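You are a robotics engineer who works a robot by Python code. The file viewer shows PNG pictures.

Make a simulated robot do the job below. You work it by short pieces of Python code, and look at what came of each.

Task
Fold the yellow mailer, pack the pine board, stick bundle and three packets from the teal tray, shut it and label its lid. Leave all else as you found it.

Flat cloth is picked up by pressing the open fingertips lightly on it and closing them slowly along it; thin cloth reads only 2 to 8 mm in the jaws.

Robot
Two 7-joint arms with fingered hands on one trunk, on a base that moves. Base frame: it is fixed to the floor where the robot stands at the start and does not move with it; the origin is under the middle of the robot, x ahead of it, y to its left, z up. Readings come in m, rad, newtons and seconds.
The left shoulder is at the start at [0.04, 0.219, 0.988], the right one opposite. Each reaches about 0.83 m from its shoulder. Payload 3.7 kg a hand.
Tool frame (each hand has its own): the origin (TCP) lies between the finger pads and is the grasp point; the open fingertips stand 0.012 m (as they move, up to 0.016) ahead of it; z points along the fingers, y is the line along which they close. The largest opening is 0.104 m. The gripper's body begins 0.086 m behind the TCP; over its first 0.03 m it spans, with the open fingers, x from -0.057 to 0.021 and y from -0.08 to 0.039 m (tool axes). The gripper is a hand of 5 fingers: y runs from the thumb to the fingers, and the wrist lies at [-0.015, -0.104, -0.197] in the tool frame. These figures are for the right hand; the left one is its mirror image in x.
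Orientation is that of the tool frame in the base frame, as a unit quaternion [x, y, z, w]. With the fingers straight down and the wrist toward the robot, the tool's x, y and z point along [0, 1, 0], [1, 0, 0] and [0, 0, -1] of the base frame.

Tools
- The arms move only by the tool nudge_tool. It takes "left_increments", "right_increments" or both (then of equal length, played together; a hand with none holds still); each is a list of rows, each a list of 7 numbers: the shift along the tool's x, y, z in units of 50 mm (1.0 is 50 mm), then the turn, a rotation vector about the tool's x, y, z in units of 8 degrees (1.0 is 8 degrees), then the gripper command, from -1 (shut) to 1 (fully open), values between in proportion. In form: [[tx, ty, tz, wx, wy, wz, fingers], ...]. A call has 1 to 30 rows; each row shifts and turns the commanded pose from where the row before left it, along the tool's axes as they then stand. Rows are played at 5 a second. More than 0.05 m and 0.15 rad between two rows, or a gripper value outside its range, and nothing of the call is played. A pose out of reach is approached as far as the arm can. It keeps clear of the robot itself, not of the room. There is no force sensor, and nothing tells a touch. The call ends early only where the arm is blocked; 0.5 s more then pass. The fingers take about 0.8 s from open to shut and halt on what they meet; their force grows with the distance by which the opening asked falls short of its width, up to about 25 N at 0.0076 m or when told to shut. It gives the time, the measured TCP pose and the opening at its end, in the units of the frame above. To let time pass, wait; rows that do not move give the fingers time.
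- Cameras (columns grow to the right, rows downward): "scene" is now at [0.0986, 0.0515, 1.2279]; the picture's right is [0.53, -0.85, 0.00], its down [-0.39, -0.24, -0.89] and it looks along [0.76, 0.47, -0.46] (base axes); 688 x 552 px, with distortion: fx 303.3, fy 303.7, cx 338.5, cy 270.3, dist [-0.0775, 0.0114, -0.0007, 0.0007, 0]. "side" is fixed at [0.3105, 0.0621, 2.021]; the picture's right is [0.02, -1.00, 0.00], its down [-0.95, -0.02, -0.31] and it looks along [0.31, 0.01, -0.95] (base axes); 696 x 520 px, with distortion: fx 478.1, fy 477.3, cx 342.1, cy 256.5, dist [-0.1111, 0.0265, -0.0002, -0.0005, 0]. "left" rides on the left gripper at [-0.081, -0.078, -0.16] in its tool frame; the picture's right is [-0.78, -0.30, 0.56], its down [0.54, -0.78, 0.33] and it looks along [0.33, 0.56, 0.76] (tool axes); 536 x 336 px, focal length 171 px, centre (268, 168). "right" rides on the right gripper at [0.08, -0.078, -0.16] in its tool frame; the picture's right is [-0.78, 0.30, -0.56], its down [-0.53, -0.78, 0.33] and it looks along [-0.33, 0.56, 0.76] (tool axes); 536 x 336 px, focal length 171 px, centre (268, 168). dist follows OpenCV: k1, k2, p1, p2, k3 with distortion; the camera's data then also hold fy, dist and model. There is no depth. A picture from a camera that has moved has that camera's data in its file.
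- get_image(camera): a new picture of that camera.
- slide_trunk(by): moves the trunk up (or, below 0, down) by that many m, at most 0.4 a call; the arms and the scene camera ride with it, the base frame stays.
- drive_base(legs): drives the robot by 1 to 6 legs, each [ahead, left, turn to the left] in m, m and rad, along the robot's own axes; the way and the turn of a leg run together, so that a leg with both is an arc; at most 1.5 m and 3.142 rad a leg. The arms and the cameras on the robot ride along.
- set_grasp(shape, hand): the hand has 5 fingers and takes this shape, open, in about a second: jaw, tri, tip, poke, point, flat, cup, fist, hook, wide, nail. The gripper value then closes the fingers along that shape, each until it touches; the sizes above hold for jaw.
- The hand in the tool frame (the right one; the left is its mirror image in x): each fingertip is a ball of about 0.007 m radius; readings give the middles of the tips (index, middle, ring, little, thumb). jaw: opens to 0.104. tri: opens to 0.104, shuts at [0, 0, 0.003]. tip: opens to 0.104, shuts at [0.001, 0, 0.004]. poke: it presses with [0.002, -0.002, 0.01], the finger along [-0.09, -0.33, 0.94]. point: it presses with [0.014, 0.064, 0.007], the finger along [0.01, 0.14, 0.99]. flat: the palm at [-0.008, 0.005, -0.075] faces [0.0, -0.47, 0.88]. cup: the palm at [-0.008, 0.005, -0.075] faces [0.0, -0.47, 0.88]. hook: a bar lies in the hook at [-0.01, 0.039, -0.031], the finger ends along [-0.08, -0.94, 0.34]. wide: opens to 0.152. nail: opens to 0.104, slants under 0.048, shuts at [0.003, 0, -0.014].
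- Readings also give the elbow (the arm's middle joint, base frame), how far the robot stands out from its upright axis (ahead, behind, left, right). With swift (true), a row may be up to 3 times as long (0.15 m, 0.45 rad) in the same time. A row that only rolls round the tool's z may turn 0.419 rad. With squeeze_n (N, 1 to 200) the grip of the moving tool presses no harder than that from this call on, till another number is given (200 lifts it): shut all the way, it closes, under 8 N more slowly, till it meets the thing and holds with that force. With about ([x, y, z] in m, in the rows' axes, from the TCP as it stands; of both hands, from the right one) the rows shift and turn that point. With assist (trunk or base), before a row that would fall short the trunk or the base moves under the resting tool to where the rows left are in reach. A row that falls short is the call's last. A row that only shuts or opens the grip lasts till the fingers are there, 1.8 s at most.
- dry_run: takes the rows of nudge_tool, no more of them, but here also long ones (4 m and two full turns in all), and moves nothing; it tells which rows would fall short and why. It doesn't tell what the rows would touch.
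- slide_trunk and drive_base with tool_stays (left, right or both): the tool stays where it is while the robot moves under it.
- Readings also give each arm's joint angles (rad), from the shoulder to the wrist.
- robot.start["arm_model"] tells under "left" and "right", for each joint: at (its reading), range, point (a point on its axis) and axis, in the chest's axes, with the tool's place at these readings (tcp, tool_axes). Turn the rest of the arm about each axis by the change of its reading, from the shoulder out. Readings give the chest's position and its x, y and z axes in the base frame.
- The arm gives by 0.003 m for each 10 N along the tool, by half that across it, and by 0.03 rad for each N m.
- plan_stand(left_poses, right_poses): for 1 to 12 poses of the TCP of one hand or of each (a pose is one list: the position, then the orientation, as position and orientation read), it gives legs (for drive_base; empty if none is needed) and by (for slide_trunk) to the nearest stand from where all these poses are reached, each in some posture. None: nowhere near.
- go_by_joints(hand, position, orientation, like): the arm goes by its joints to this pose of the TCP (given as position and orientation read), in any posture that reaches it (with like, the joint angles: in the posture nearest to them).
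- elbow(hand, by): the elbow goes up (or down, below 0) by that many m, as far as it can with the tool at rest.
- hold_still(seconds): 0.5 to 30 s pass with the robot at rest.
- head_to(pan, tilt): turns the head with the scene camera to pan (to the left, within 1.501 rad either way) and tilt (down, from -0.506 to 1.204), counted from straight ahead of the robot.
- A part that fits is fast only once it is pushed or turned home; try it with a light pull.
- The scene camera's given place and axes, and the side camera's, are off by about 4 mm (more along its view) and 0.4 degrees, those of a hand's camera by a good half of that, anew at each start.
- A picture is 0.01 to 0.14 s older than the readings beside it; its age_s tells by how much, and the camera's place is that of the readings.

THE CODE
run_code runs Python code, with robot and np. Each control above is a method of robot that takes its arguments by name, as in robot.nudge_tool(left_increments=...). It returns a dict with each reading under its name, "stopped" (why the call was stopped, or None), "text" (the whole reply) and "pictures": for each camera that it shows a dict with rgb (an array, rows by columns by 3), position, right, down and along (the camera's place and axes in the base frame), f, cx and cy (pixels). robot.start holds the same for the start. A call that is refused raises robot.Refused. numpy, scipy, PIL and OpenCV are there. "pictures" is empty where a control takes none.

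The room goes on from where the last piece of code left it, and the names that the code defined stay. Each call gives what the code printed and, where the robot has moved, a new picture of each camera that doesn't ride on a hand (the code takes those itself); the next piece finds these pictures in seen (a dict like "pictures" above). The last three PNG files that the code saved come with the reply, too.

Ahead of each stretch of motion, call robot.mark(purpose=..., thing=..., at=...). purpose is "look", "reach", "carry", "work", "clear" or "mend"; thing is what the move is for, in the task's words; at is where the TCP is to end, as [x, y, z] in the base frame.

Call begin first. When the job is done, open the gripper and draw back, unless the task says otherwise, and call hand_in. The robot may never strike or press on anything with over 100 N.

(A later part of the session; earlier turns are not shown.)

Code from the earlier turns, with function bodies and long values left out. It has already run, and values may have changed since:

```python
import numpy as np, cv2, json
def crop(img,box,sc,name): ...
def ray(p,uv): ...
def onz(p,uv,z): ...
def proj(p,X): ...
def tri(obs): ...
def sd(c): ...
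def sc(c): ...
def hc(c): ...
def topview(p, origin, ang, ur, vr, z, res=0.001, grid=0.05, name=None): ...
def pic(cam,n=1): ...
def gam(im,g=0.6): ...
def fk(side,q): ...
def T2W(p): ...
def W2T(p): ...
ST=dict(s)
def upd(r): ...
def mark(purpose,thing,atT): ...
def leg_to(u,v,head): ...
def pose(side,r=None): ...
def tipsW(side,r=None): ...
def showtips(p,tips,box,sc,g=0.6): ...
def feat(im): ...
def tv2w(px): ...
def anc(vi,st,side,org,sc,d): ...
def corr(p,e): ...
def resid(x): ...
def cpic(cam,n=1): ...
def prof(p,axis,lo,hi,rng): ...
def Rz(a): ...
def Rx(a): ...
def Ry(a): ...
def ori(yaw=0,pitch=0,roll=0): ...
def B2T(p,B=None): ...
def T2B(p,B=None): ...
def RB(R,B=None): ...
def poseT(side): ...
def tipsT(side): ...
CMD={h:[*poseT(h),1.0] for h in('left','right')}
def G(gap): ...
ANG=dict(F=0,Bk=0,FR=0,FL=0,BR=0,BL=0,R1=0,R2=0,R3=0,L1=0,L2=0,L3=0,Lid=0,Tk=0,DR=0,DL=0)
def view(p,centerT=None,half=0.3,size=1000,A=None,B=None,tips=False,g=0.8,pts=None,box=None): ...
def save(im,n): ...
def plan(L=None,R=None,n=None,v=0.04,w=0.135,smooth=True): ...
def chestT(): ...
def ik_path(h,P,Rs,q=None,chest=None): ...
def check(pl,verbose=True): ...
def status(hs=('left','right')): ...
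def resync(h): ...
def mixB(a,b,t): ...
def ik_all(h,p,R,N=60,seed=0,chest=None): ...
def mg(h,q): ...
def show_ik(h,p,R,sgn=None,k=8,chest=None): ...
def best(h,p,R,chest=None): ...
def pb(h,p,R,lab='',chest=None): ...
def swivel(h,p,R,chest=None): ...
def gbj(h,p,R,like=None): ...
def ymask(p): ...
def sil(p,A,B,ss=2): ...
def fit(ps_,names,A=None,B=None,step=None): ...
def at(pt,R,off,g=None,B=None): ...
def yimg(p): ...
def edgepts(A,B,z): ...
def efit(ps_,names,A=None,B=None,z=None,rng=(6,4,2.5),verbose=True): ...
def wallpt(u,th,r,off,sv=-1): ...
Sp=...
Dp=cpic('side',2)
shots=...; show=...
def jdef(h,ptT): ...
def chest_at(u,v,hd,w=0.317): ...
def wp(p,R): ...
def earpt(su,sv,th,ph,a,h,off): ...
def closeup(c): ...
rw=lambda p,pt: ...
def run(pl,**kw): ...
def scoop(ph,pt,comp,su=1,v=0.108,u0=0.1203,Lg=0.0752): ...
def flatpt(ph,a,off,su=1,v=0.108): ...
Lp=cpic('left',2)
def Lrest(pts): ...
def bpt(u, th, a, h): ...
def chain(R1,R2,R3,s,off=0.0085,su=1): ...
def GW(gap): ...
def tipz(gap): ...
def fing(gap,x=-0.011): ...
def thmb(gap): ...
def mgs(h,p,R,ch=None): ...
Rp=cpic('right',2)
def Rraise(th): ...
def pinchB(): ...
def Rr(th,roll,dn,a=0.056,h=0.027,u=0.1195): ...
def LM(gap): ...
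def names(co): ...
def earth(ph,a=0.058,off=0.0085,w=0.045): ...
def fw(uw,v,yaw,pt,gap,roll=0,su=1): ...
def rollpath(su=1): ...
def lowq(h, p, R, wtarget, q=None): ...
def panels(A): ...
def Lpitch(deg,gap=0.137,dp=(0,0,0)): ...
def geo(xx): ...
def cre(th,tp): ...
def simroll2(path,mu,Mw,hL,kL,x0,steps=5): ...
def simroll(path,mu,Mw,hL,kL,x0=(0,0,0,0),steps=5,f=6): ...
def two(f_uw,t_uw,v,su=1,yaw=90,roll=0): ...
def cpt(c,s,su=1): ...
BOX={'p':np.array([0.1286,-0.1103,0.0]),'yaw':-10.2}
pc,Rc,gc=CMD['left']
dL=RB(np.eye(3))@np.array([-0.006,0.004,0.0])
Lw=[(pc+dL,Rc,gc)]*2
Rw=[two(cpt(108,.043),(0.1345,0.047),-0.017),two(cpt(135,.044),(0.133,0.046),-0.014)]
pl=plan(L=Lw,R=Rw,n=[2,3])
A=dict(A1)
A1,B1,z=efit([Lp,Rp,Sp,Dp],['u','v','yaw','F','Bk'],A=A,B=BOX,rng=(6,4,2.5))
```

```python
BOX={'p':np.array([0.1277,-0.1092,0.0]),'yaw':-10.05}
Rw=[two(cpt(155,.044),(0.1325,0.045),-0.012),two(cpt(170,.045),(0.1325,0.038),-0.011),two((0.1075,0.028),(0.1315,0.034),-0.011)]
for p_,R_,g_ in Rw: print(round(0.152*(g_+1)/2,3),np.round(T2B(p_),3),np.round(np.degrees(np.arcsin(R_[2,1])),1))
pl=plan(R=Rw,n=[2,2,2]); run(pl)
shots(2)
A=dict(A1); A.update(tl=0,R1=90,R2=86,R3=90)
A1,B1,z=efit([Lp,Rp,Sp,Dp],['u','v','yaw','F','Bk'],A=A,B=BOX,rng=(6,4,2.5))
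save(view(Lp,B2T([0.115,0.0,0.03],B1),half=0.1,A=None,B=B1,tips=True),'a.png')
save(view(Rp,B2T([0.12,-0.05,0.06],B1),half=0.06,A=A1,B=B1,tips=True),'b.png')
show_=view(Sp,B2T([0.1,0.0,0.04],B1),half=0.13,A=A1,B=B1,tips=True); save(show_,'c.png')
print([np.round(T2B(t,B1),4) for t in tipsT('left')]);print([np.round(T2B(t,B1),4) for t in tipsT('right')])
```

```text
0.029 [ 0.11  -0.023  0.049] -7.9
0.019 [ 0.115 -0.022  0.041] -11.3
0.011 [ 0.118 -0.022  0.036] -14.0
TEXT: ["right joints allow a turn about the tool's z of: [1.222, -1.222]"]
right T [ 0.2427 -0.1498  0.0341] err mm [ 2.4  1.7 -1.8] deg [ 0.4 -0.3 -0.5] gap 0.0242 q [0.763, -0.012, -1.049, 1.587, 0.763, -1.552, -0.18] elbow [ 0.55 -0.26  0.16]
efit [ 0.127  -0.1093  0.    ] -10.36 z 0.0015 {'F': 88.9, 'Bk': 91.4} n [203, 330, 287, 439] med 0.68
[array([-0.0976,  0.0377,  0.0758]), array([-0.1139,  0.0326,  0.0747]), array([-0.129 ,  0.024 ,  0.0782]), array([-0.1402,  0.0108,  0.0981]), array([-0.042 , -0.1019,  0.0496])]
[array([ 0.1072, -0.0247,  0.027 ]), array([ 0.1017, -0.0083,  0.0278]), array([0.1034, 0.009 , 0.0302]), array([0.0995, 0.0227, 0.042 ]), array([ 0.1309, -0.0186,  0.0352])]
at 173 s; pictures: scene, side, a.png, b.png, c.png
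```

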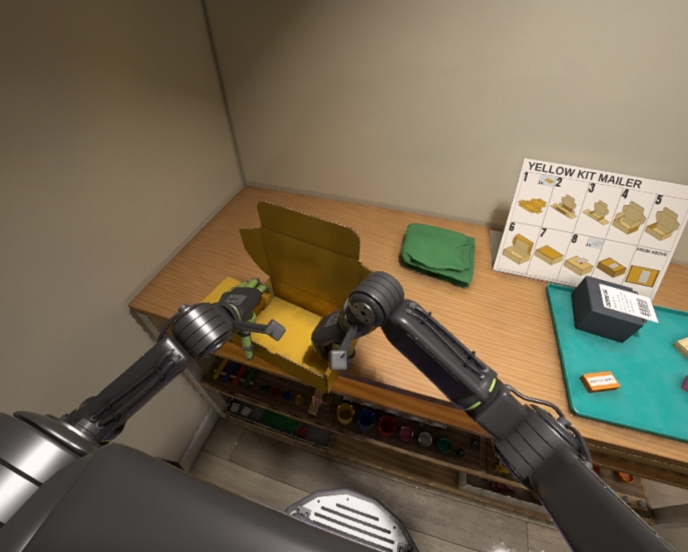

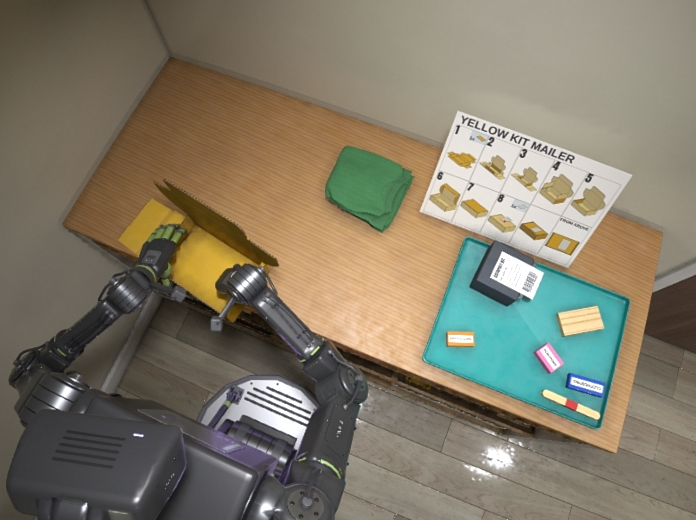

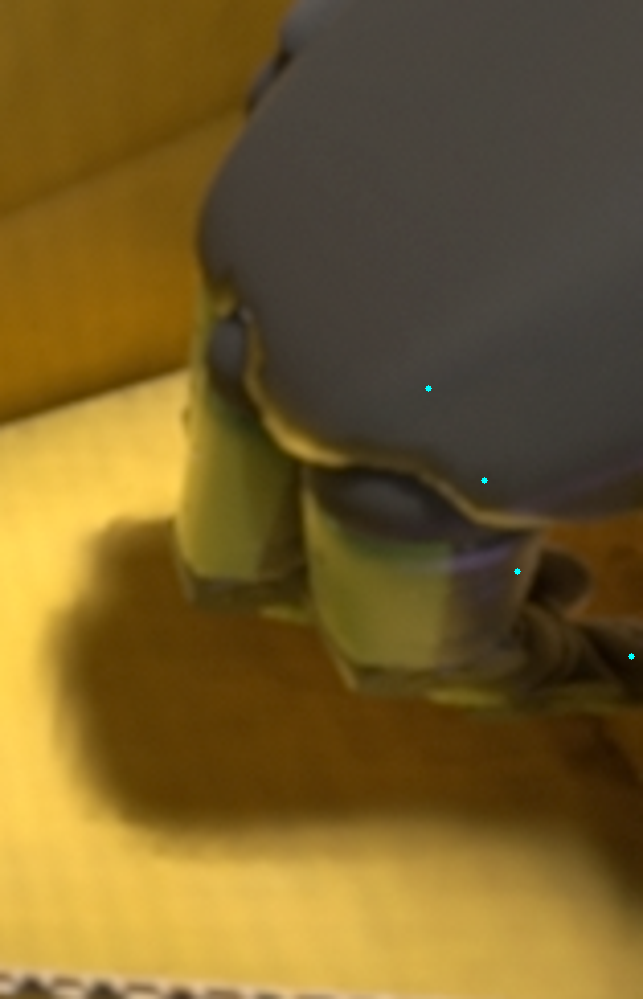

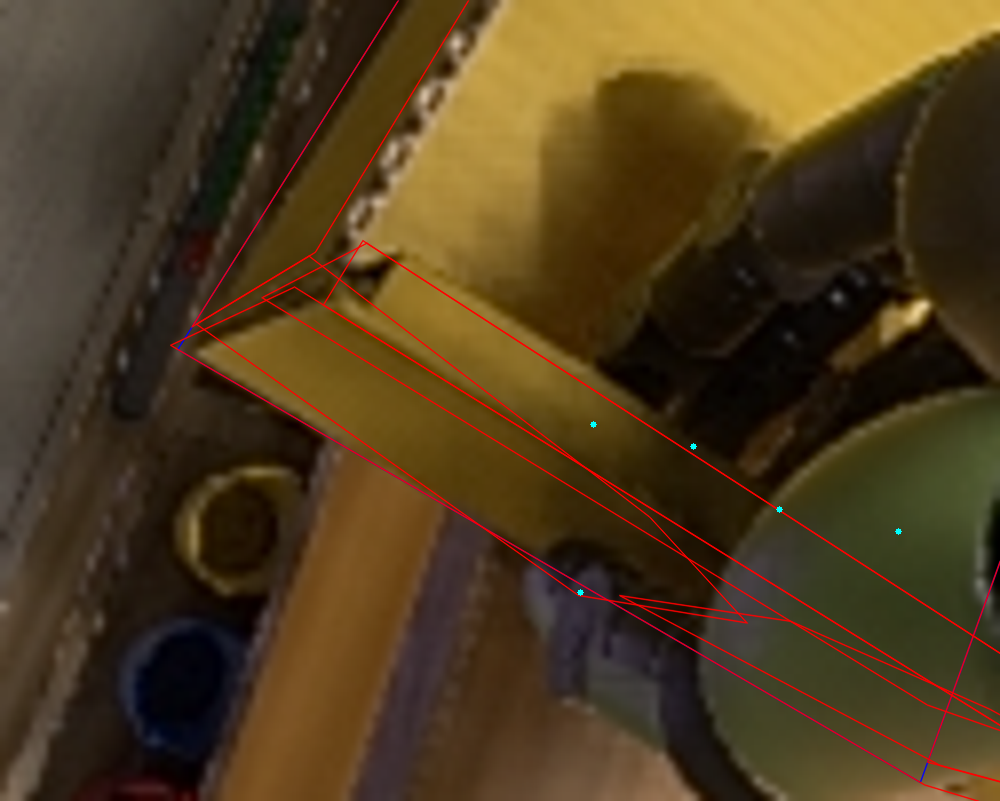

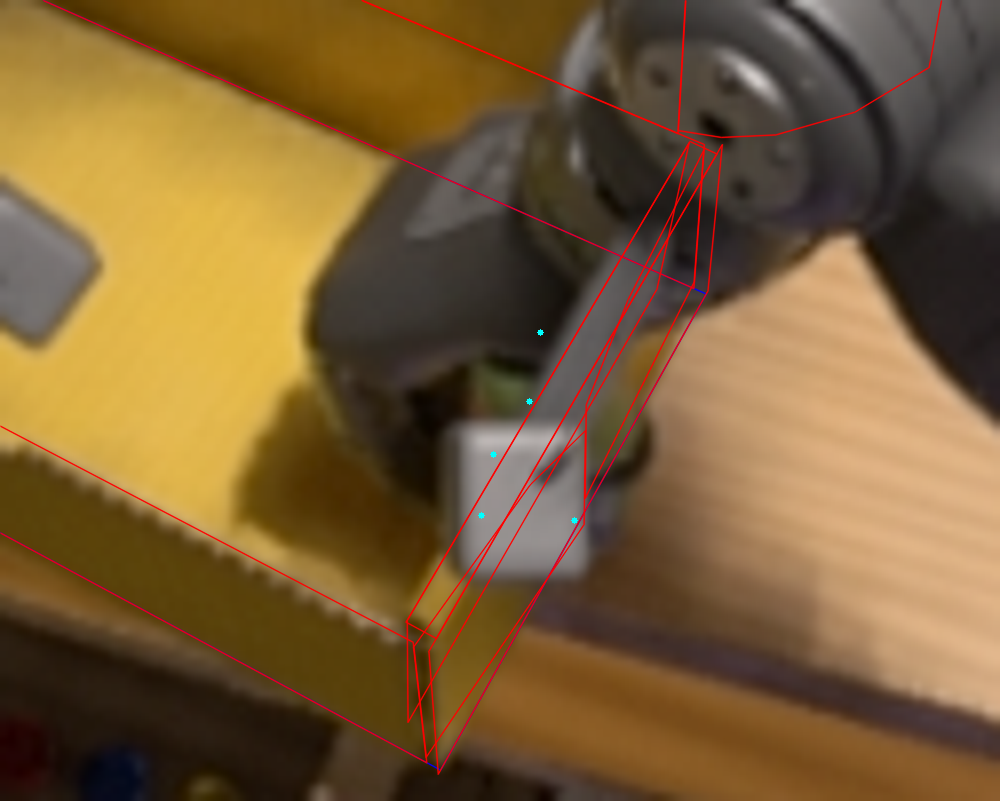

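```python
pc,Rc,gc=CMD['right']
run(plan(R=[(pc,Rc,-1.0)],n=[1]))
print([np.round(T2B(t),4) for t in tipsT('right')])
Rp=cpic('right',2); save(view(Rp,B2T([0.12,-0.05,0.06]),half=0.06,A=None,B=BOX,tips=True),'a.png')
run(plan(R=[(pc+np.array([0,0,-0.012]),Rc,-1.0)],n=[3]))
print([np.round(T2B(t),4) for t in tipsT('right')]); print(ST['text'][:600])
Rp=cpic('right',2); save(view(Rp,B2T([0.12,-0.05,0.06]),half=0.06,A=None,B=BOX,tips=True),'b.png')
```

```text
TEXT: ["right joints allow a turn about the tool's z of: [1.222, -1.222]"]
right T [ 0.2434 -0.1493  0.0344] err mm [ 3.1  2.2 -1.5] deg [ 0.2 -0.3 -0.5] gap 0.017 q [0.763, -0.01, -1.049, 1.588, 0.761, -1.552, -0.178] elbow [ 0.55 -0.26  0.16]
[array([ 0.1084, -0.0236,  0.0292]), array([ 0.1076, -0.0082,  0.0296]), array([0.1076, 0.0082, 0.0325]), array([0.1025, 0.0223, 0.0423]), array([ 0.1282, -0.0193,  0.0348])]
TEXT: ["right joints allow a turn about the tool's z of: [1.222, -1.222]"]
right T [ 0.2404 -0.15    0.0319] err mm [0.1 1.5 8. ] deg [ 0.5  0.2 -0.3] gap 0.0132 q [0.757, -0.012, -1.052, 1.58, 0.756, -1.534, -0.185] elbow [ 0.55 -0.26  0.16]
[array([ 0.1082, -0.026 ,  0.0279]), array([ 0.1072, -0.0089,  0.0286]), array([0.1079, 0.0065, 0.0303]), array([0.1028, 0.0222, 0.0406]), array([ 0.1271, -0.0204,  0.0316])]
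clock: 0.0
left_position: [0.2943, 0.3767, 1.05]
left_orientation: [0.707, 0.708, -0.001, 0.0]
left_finger_gap: 0.1037
left_shape: jaw
left_fingertips: [[-0.0064, 0.0582, 0.0035], [0.0107, 0.059, 0.0037], [0.0284, 0.06, 0.0004], [0.0426, 0.0564, -0.0188], [0.0005, -0.059, 0.0023]]
left_joint angles: [0.735, 2.002, 0.051, 2.077, 2.014, -1.487, 0.476]
left_elbow: [-0.0338, 0.5071, 1.0985]
right_position: [0.4166, 0.0853, 1.0436]
right_orientation: [0.707, 0.707, 0.0, 0.0]
right_finger_gap: 0.1038
right_shape: jaw
right_fingertips: [[0.0061, 0.0576, 0.0031], [-0.0111, 0.0586, 0.0036], [-0.0278, 0
at 175 s; pictures: scene, side, a.png, b.png
```

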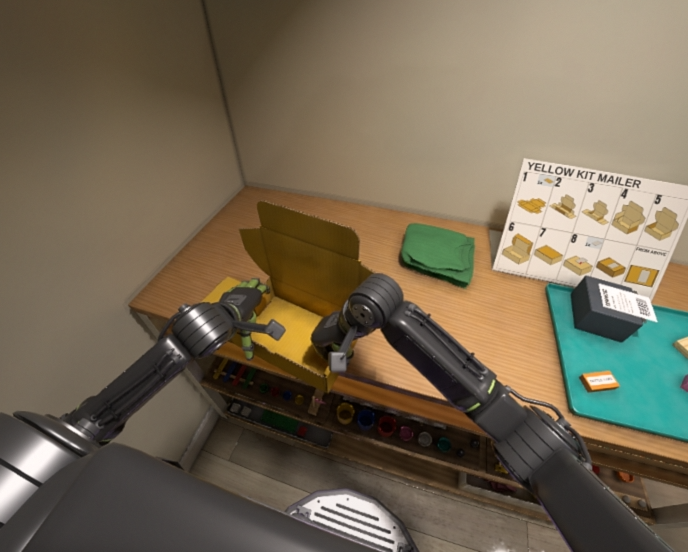

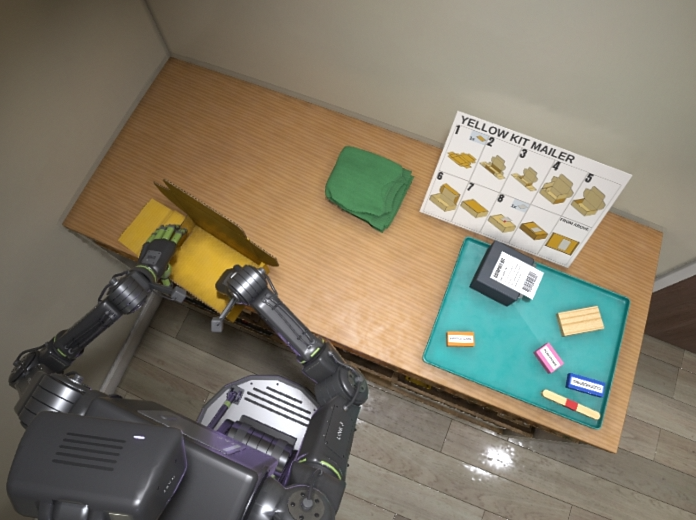

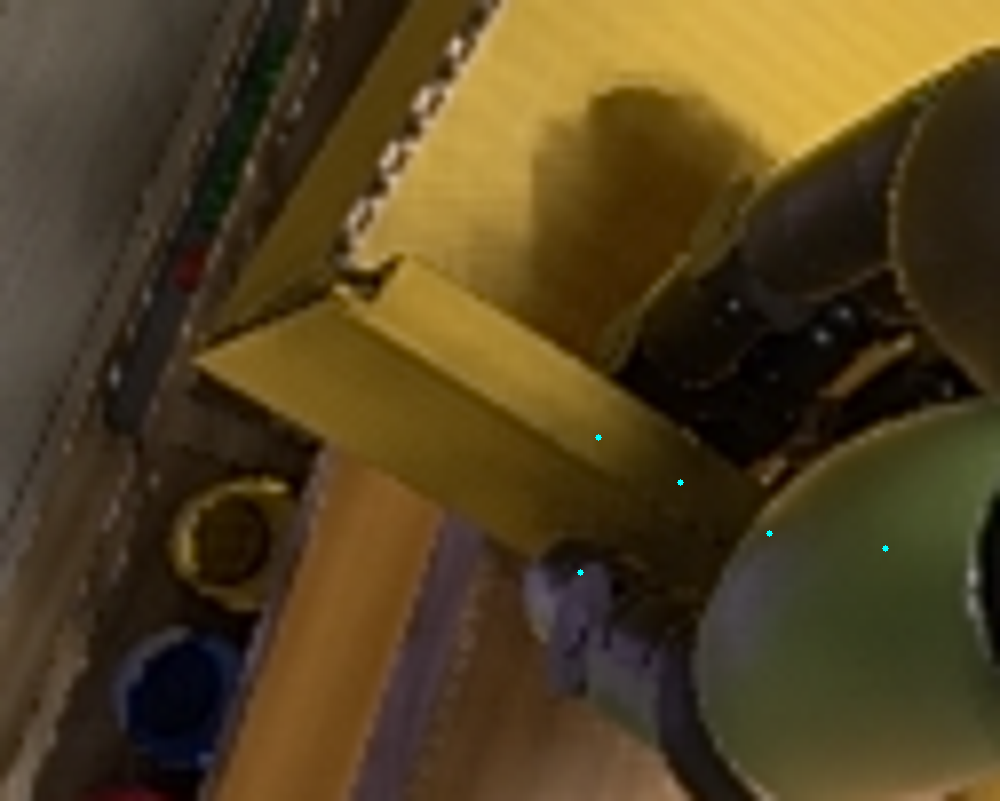

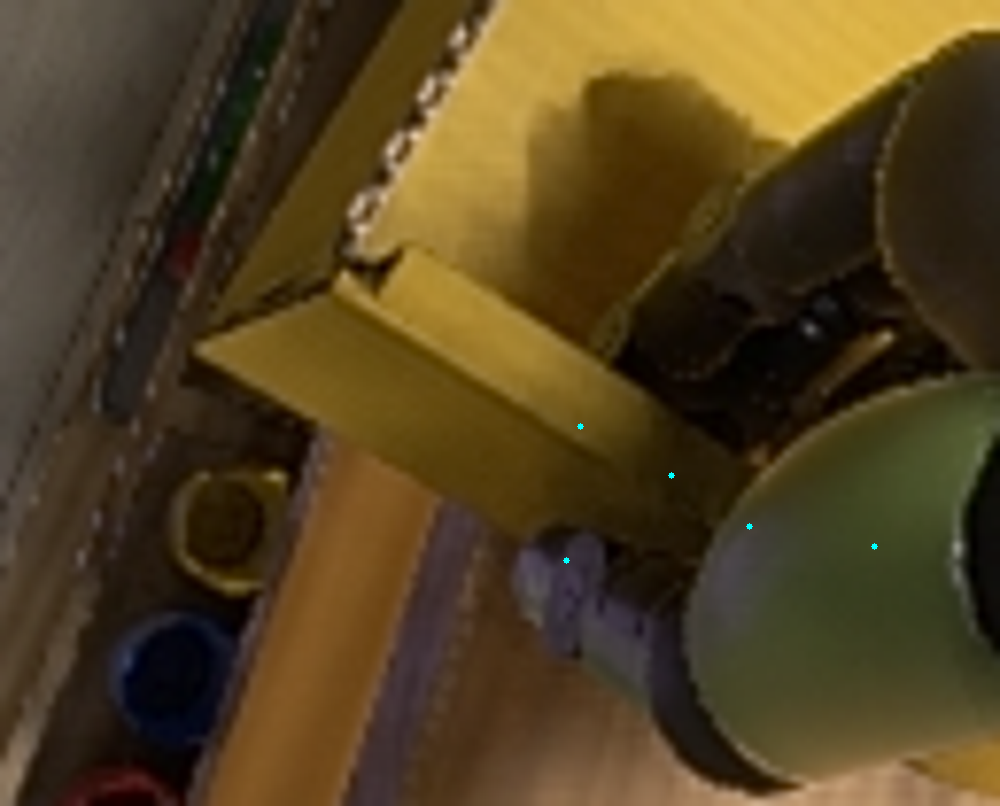

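```python
Rw=[two((0.091,0.034),(0.133,0.042),-0.011)]
r_=run(plan(R=Rw,n=[2]))
print([np.round(T2B(t),4) for t in tipsT('right')])
shots(2)
save(view(Rp,B2T([0.11,-0.05,0.05]),half=0.06,A=None,B=BOX,tips=True),'a.png')
save(view(Lp,B2T([0.115,0.0,0.03]),half=0.12,A=None,B=BOX,tips=True,g=0.6),'b.png')
```

```text
TEXT: ["right joints allow a turn about the tool's z of: [1.222, -1.396]"]
right T [ 0.2346 -0.1499  0.0418] err mm [ 1.7  0.3 -3. ] deg [ 0.1  0.2 -0.4] gap 0.0296 q [0.749, -0.002, -1.028, 1.621, 0.768, -1.515, -0.182] elbow [ 0.55 -0.26  0.16]
[array([ 0.0901, -0.0275,  0.0337]), array([ 0.0904, -0.0104,  0.0333]), array([0.0918, 0.007 , 0.0378]), array([0.0862, 0.0204, 0.0489]), array([ 0.1359, -0.0211,  0.0443])]
at 178 s; pictures: scene, side, a.png, b.png
```

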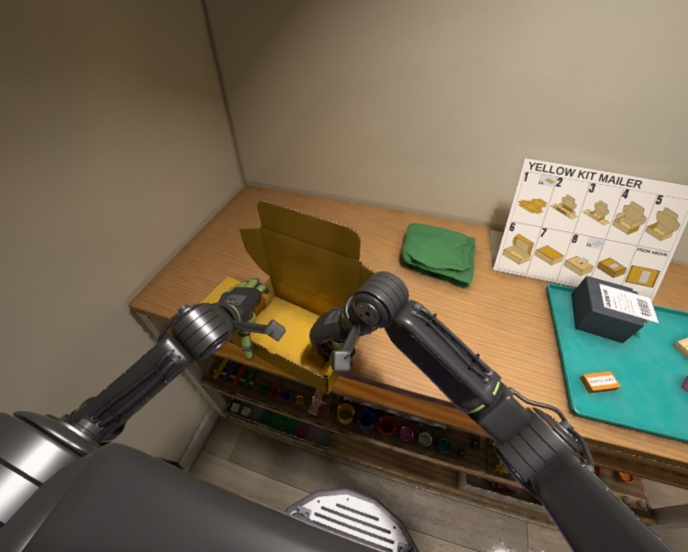

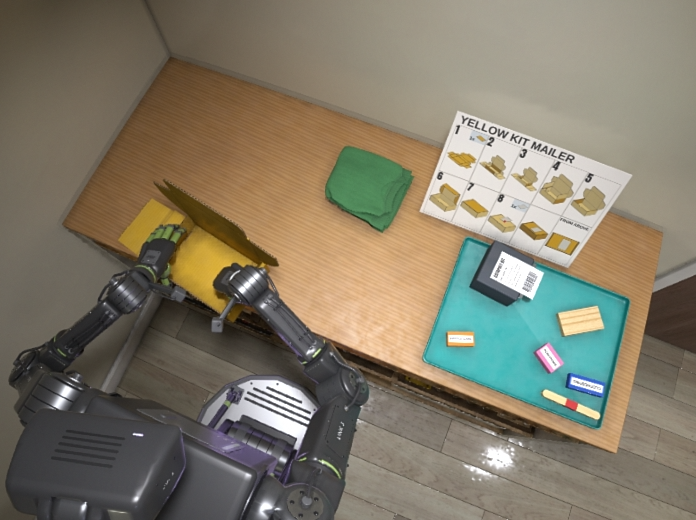

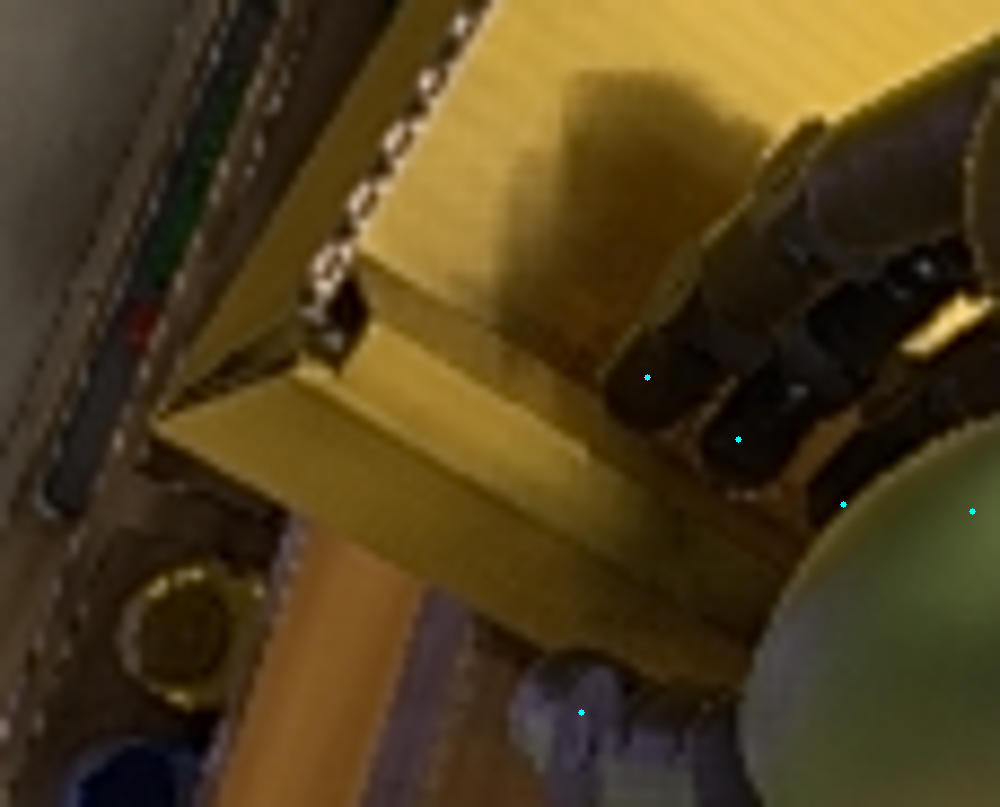

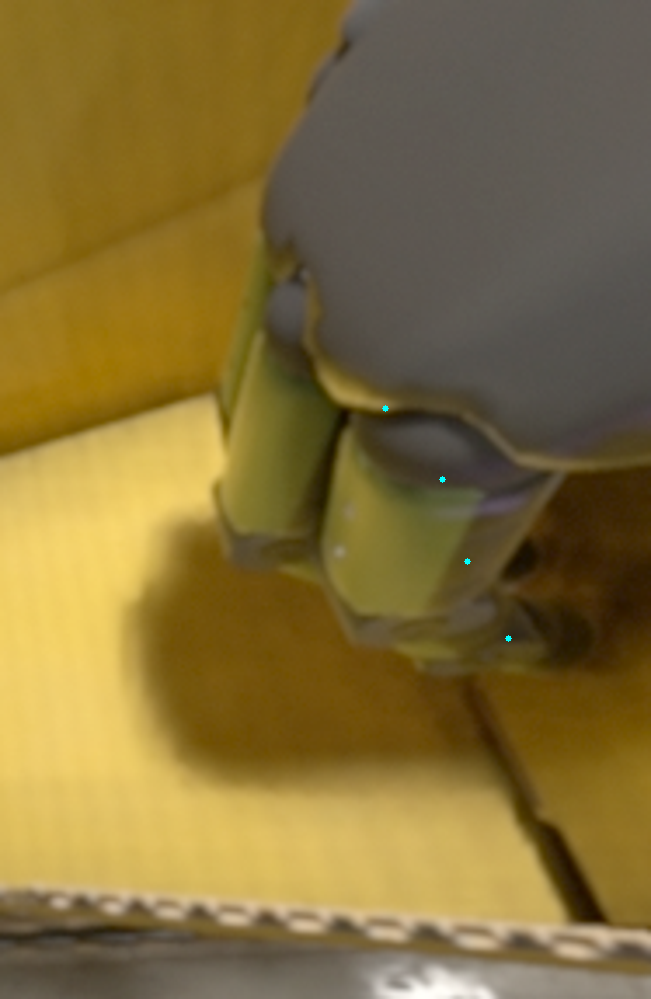

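```python
BOX={'p':np.array([0.127,-0.1093,0.0]),'yaw':-10.3}
pc,Rc,gc=CMD['left']; th_c=pc+Rc@thmb(0.137)
a_=Rc@Rx(1.6); b_=Rc@Rx(-1.6); Rn=a_ if a_[2,1]>b_[2,1] else b_
pn=th_c-Rn@thmb(0.142)
print(np.round(T2B(pc+Rc@LM(0.137)),4),'->',np.round(T2B(pn+Rn@LM(0.142)),4))
mark('work','back wall of the yellow mailer',pn)
run(plan(L=[(pn,Rn,GW(0.142))],n=[1]))
shots(2)
A=dict(A1); A.update(R2=76,R3=86)
A1,B1,z=efit([Lp,Rp,Sp,Dp],['u','v','yaw','F','Bk'],A=A,B=BOX,rng=(6,4,2.5))
print([np.round(T2B(t,B1),4) for t in tipsT('left')])
save(view(Lp,B2T([-0.12,0.03,0.07],B1),half=0.06,A=A1,B=B1,tips=True),'a.png')
```

```text
[-0.113   0.0317  0.063 ] -> [-0.1147  0.0356  0.068 ]
TEXT: ["left joints allow a turn about the tool's z of: [4.363, -1.571]"]
left T [ 0.0462 -0.1252  0.0521] err mm [-2.8 -0.6  5.4] deg [1.1 0.3 0.3] gap 0.1416 q [-0.166, 0.742, -0.119, 2.328, 0.141, -1.316, 0.805] elbow [-0.08 -0.51  0.15]
efit [ 0.128  -0.1095  0.    ] -10.13 z 0.0015 {'F': 87.0, 'Bk': 91.3} n [215, 342, 301, 430] med 0.65
[array([-0.1019,  0.0397,  0.0764]), array([-0.1172,  0.0326,  0.0738]), array([-0.1338,  0.0268,  0.0799]), array([-0.1459,  0.0126,  0.0981]), array([-0.0455, -0.1023,  0.0467])]
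at 179 s; pictures: scene, side, a.png
```

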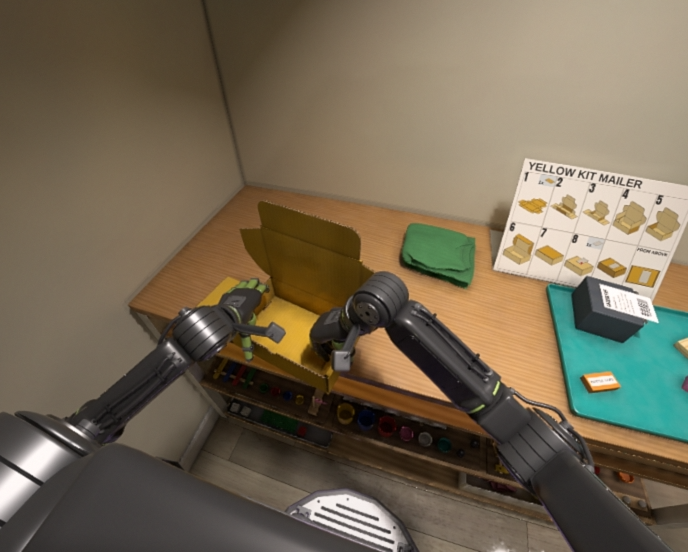

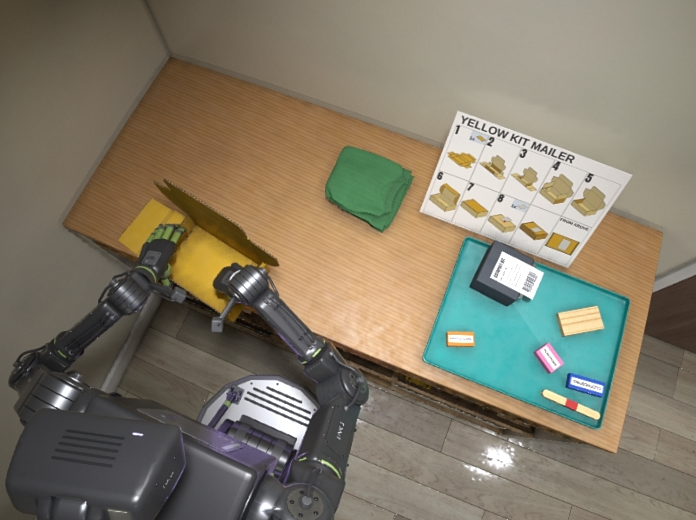

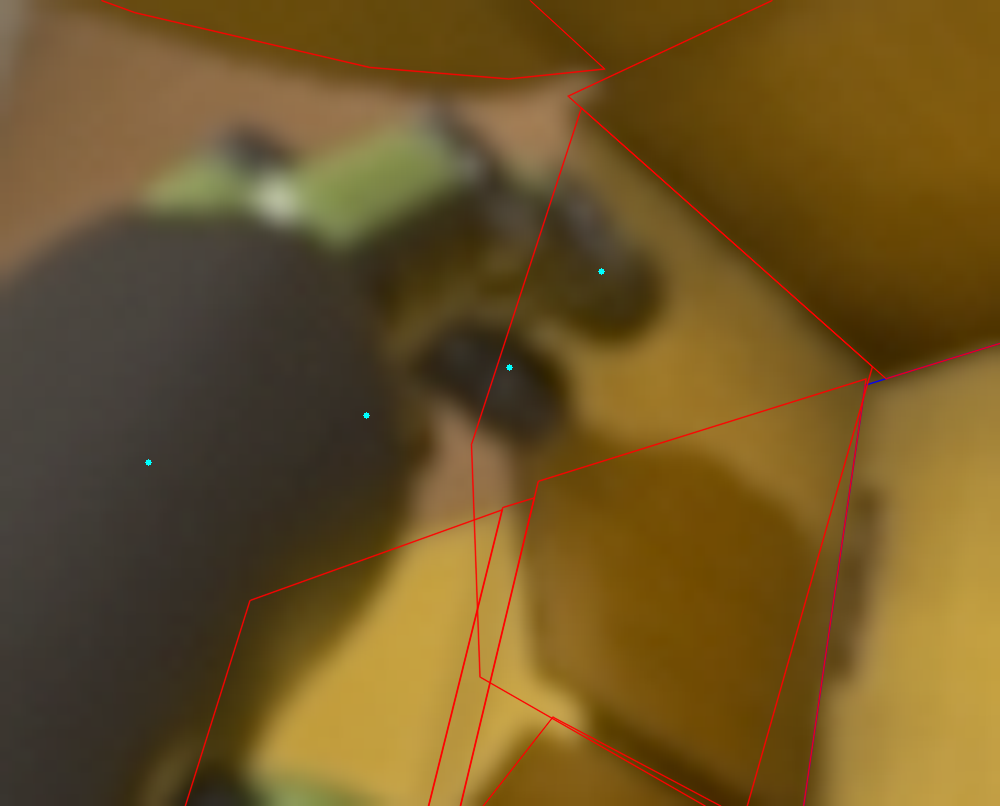

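```python
pc,Rc,gc=CMD['left']; dL=RB(np.eye(3))@np.array([-0.001,0.0045,0.0])
Lw=[(pc+dL,Rc,gc)]
Rw=[two((0.098,0.046),(0.1335,0.039),-0.011)]
mark('work','right inner wall of the yellow mailer',Rw[0][0])
run(plan(L=Lw,R=Rw,n=[4]))
shots(2)
A=dict(A1); A.update(R2=76,R3=86)
A1,B1,z=efit([Lp,Rp,Sp,Dp],['u','v','yaw','F','Bk'],A=A,B=BOX,rng=(6,4,2.5))
print([np.round(T2B(t,B1),4) for t in tipsT('left')]);print([np.round(T2B(t,B1),4) for t in tipsT('right')])
save(view(Rp,B2T([0.11,-0.05,0.05],B1),half=0.06,A=None,B=B1,tips=True),'a.png')
save(view(Rp,B2T([0.12,0.06,0.05],B1),half=0.06,A=None,B=B1,tips=True),'b.png')
save(view(Sp,B2T([0.11,0.0,0.05],B1),half=0.11,A=None,B=B1,tips=True),'c.png')
```

```text
TEXT: ["left joints allow a turn about the tool's z of: [4.363, -1.571]", "right joints allow a turn about the tool's z of: [1.047, -2.967]"]
left T [ 0.0485 -0.1225  0.0486] err mm [-0.2 -2.6  1.9] deg [-0.2  0.1  0.3] gap 0.1426 q [-0.14, 0.738, -0.131, 2.307, 0.168, -1.33, 0.796] elbow [-0.08 -0.5   0.15]
right T [ 0.2384 -0.1506  0.0464] err mm [ 0.3  1.3 -2.2] deg [ 0.1  0.1 -0.2] gap 0.0218 q [0.546, 0.183, -0.908, 1.815, 0.85, -1.173, -0.337] elbow [ 0.61 -0.31  0.12]
efit [ 0.1301 -0.103   0.    ] -13.03 z 0.0015 {'F': 87.9, 'Bk': 99.0} n [156, 256, 261, 379] med 0.66
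[array([-0.1029,  0.0313,  0.0712]), array([-0.1188,  0.0251,  0.0703]), array([-0.1341,  0.0168,  0.0747]), array([-0.1456,  0.0024,  0.0931]), array([-0.0391, -0.1083,  0.045 ])]
[array([ 0.098 , -0.0291,  0.0462]), array([ 0.0972, -0.0134,  0.0461]), array([0.0982, 0.0053, 0.0494]), array([0.1021, 0.0209, 0.0608]), array([ 0.1332, -0.021 ,  0.0402])]
at 181 s; pictures: scene, side, a.png, b.png, c.png
```

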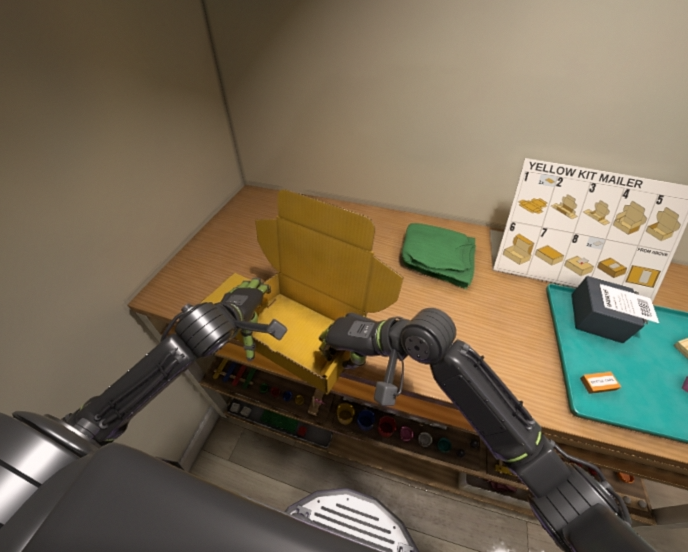

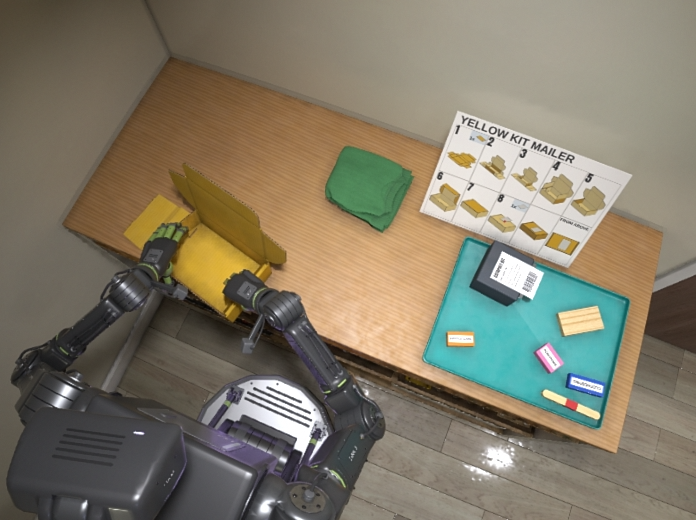

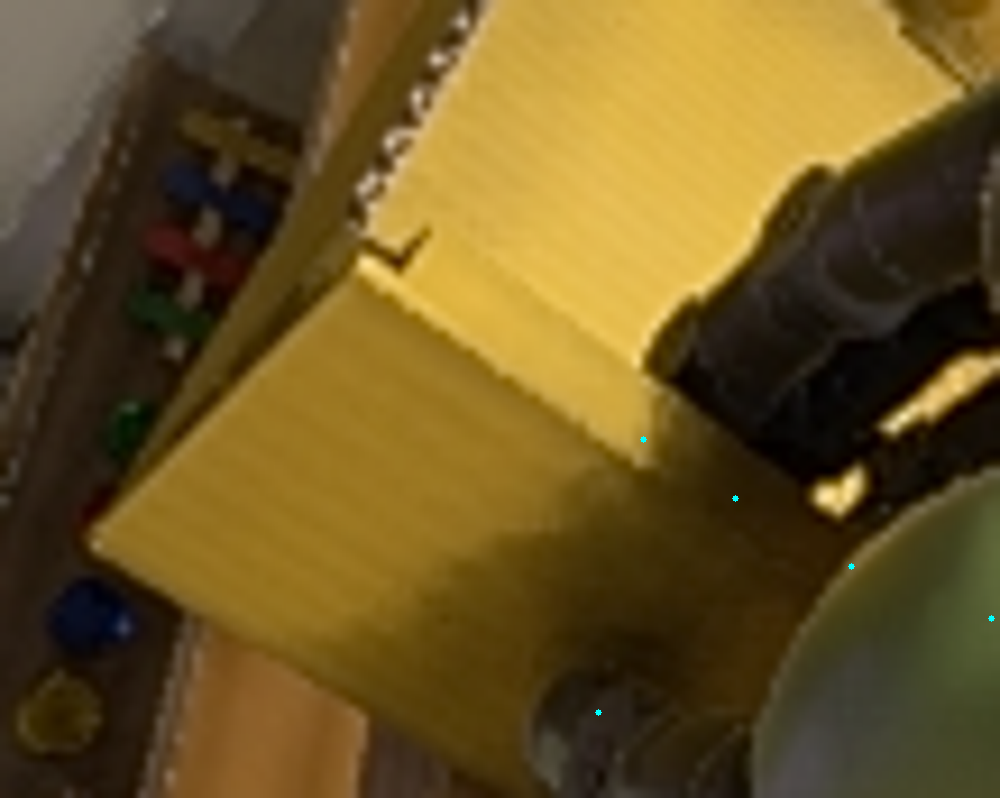

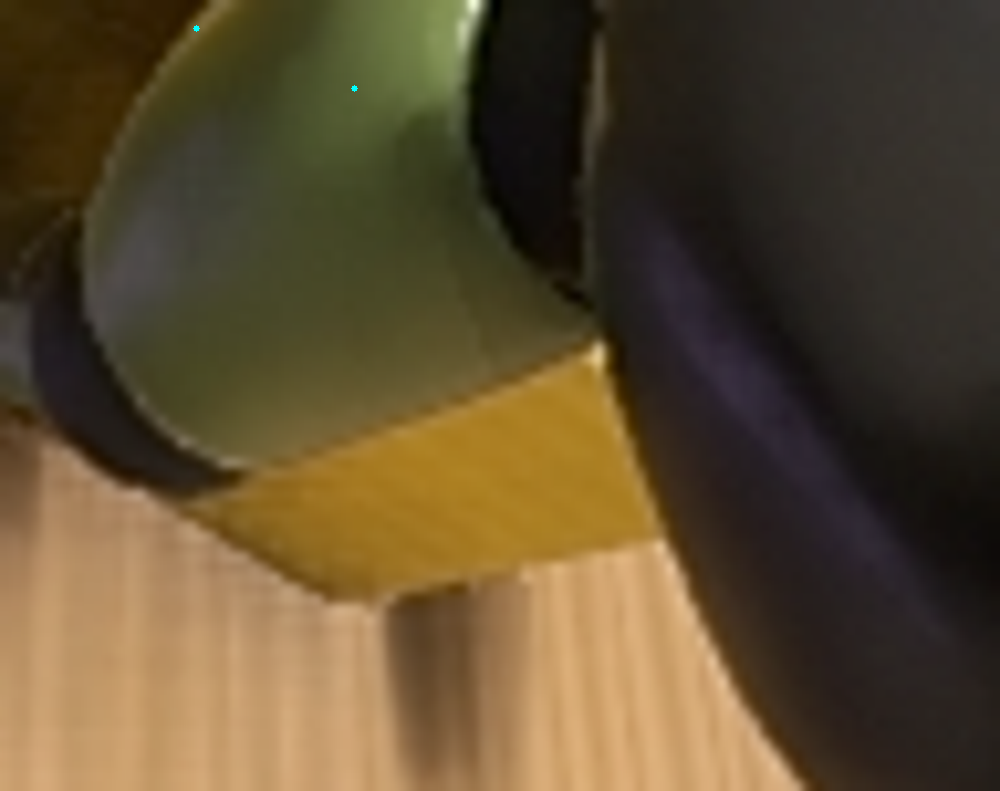

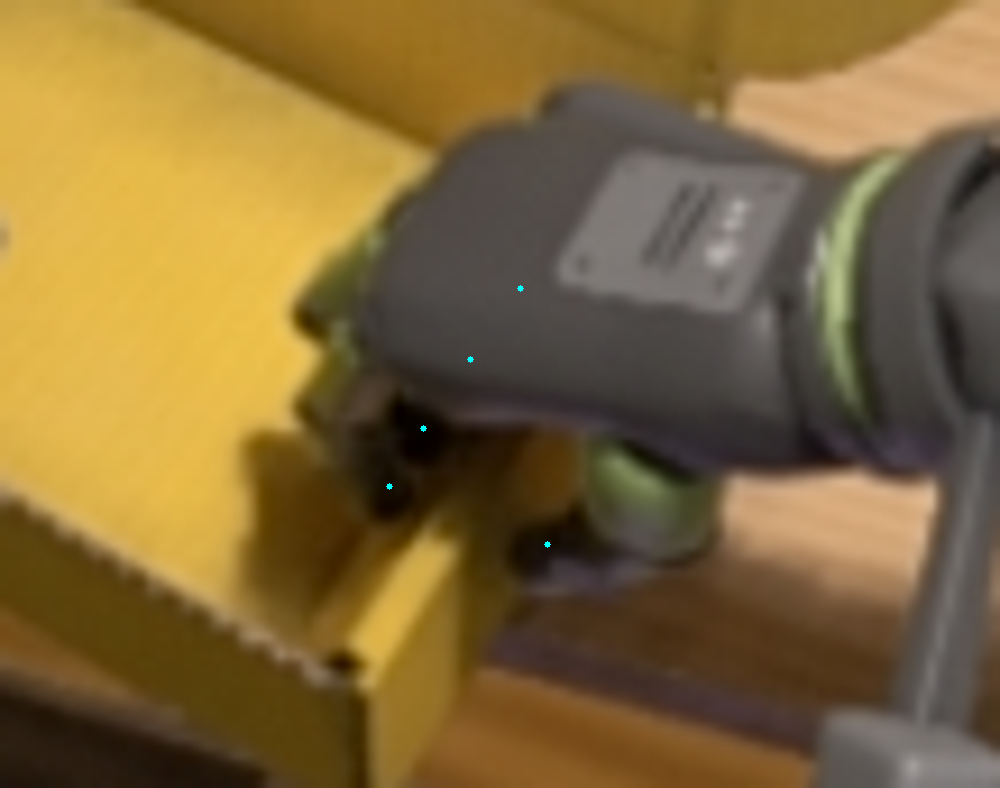

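```python
A=dict(A1); A.update(Bk=82,F=87,BL=90,Lid=0)
A1,B1,z=efit([Lp,Rp,Sp,Dp],['u','v','yaw','F','Bk','BL'],A=A,B=B1,rng=(12,9,6,4,2.5))
show(A1,B1,'LRS')
print([np.round(T2B(t,B1),4) for t in tipsT('left')]);print([np.round(T2B(t,B1),4) for t in tipsT('right')])
```

```text
efit [ 0.1313 -0.1034  0.    ] -13.25 z 0.0015 {'F': 89.0, 'Bk': 83.0, 'BL': 92.1} n [194, 308, 325, 346] med 0.65
[array([-0.1043,  0.031 ,  0.0712]), array([-0.1202,  0.0247,  0.0703]), array([-0.1355,  0.0164,  0.0747]), array([-0.1469,  0.002 ,  0.0931]), array([-0.04  , -0.1083,  0.045 ])]
[array([ 0.0969, -0.0286,  0.0462]), array([ 0.096 , -0.0128,  0.0461]), array([0.0969, 0.0058, 0.0494]), array([0.1007, 0.0214, 0.0608]), array([ 0.132 , -0.0203,  0.0402])]
at 181 s; pictures: a.png, b.png, c.png
```

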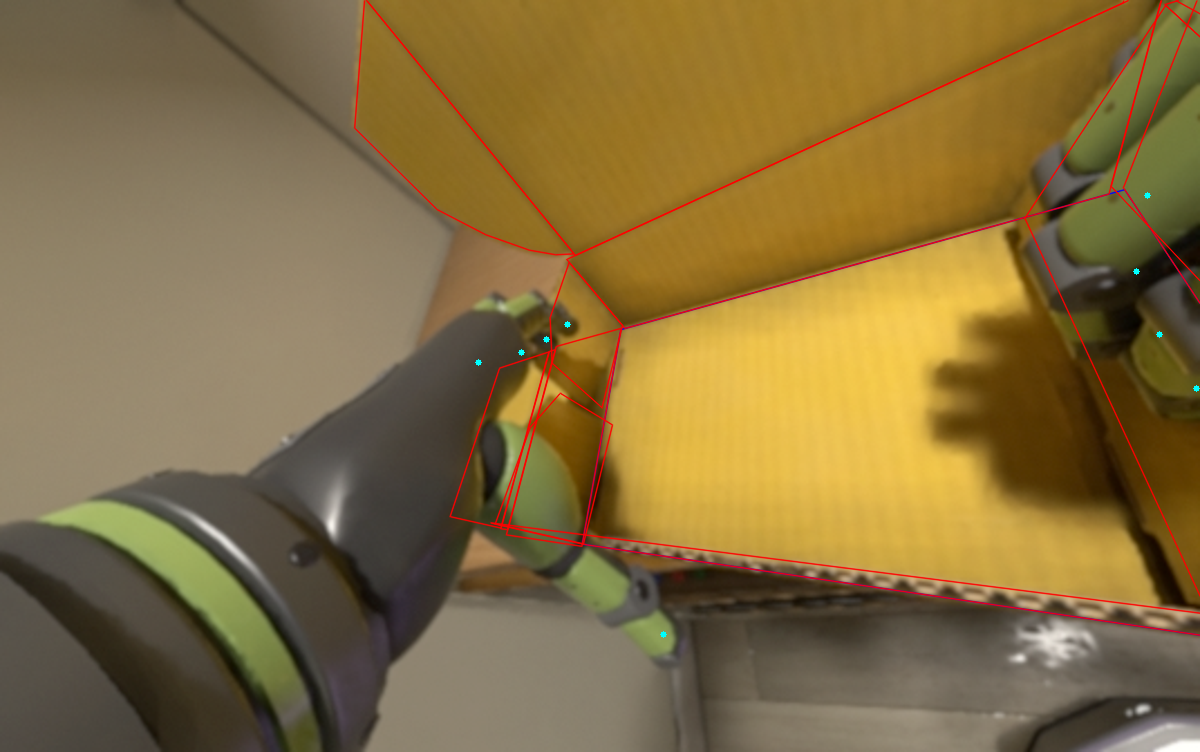

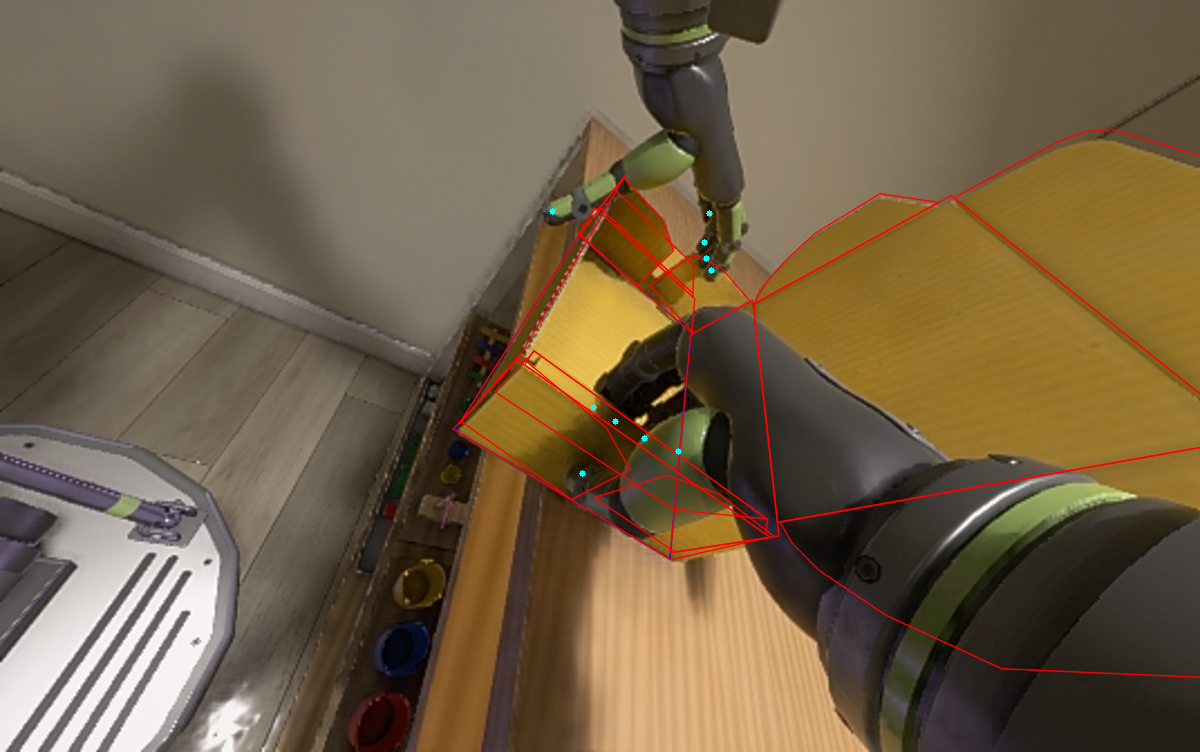

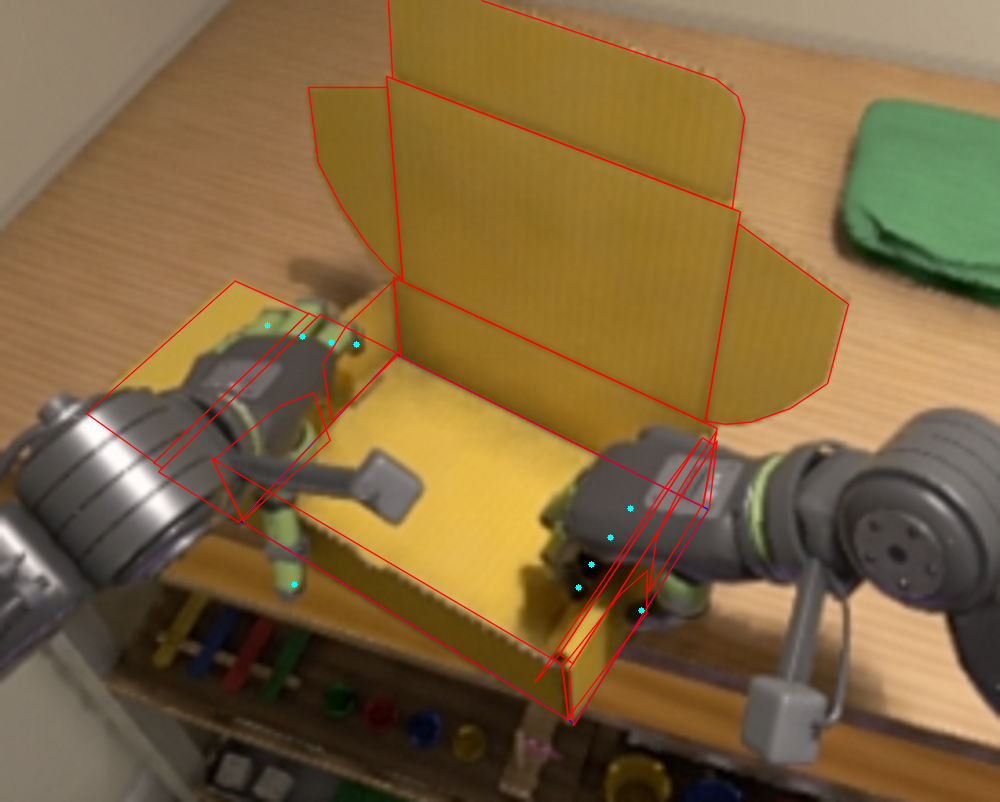

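```python
BOX={'p':np.array([0.1313,-0.1034,0.0]),'yaw':-13.25}
ANG.update(F=89,Bk=83,BL=92,FR=90,BR=90,Lid=0,R1=90,R2=76,R3=86,tl=0)
pc,Rc,gc=CMD['left']
print('now mid',np.round(T2B(pc+Rc@LM(0.142)),4),'thumb',np.round(T2B(pc+Rc@thmb(0.142)),4))
Lw=[at([-0.1175,0.040,0.088],ori(21,14),LM(0.152),1.0),at([-0.117,0.052,0.087],ori(17,12),LM(0.152),1.0),at([-0.117,0.052,0.077],ori(17,9),LM(0.152),1.0)]
for p_,R_,g_ in Lw: print(np.round(T2B(p_+R_@thmb(0.152)),4))
mark('mend','back wall of the yellow mailer',Lw[-1][0])
run(plan(L=Lw,n=[2,2,2]))
shots(2)
A1,B1,z=efit([Lp,Rp,Sp,Dp],['u','v','yaw','F','Bk','BL'],A=ANG,B=BOX,rng=(9,6,4,2.5))
print([np.round(T2B(t,B1),4) for t in tipsT('left')])
save(view(Lp,B2T([-0.12,0.03,0.07],B1),half=0.06,A=A1,B=B1,tips=True),'a.png')
save(view(Rp,B2T([-0.1,-0.02,0.06],B1),half=0.13,A=A1,B=B1,tips=True),'b.png')
```

```text
now mid [-0.1205  0.0274  0.068 ] thumb [-0.0411 -0.1051  0.0435]
[-0.0494 -0.1068  0.0493]
[-0.0589 -0.1004  0.054 ]
[-0.0585 -0.1018  0.0525]
TEXT: ["left joints allow a turn about the tool's z of: [4.014, -1.745]"]
left T [ 0.0457 -0.1052  0.0534] err mm [ 0.1 -0.1  1.7] deg [-0.1  0.2  0.2] gap 0.1515 q [-0.103, 0.855, -0.117, 2.241, 0.377, -1.185, 0.674] elbow [-0.1  -0.49  0.17]
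efit [ 0.1346 -0.1004  0.    ] -15.74 z 0.0015 {'F': 88.8, 'Bk': 83.0, 'BL': 82.5} n [190, 254, 328, 343] med 0.54
[array([-0.1057,  0.0478,  0.0802]), array([-0.1217,  0.0433,  0.08  ]), array([-0.1379,  0.0376,  0.0826]), array([-0.1515,  0.0226,  0.1034]), array([-0.0556, -0.1086,  0.0558])]
at 182 s; pictures: scene, side, a.png, b.png
```

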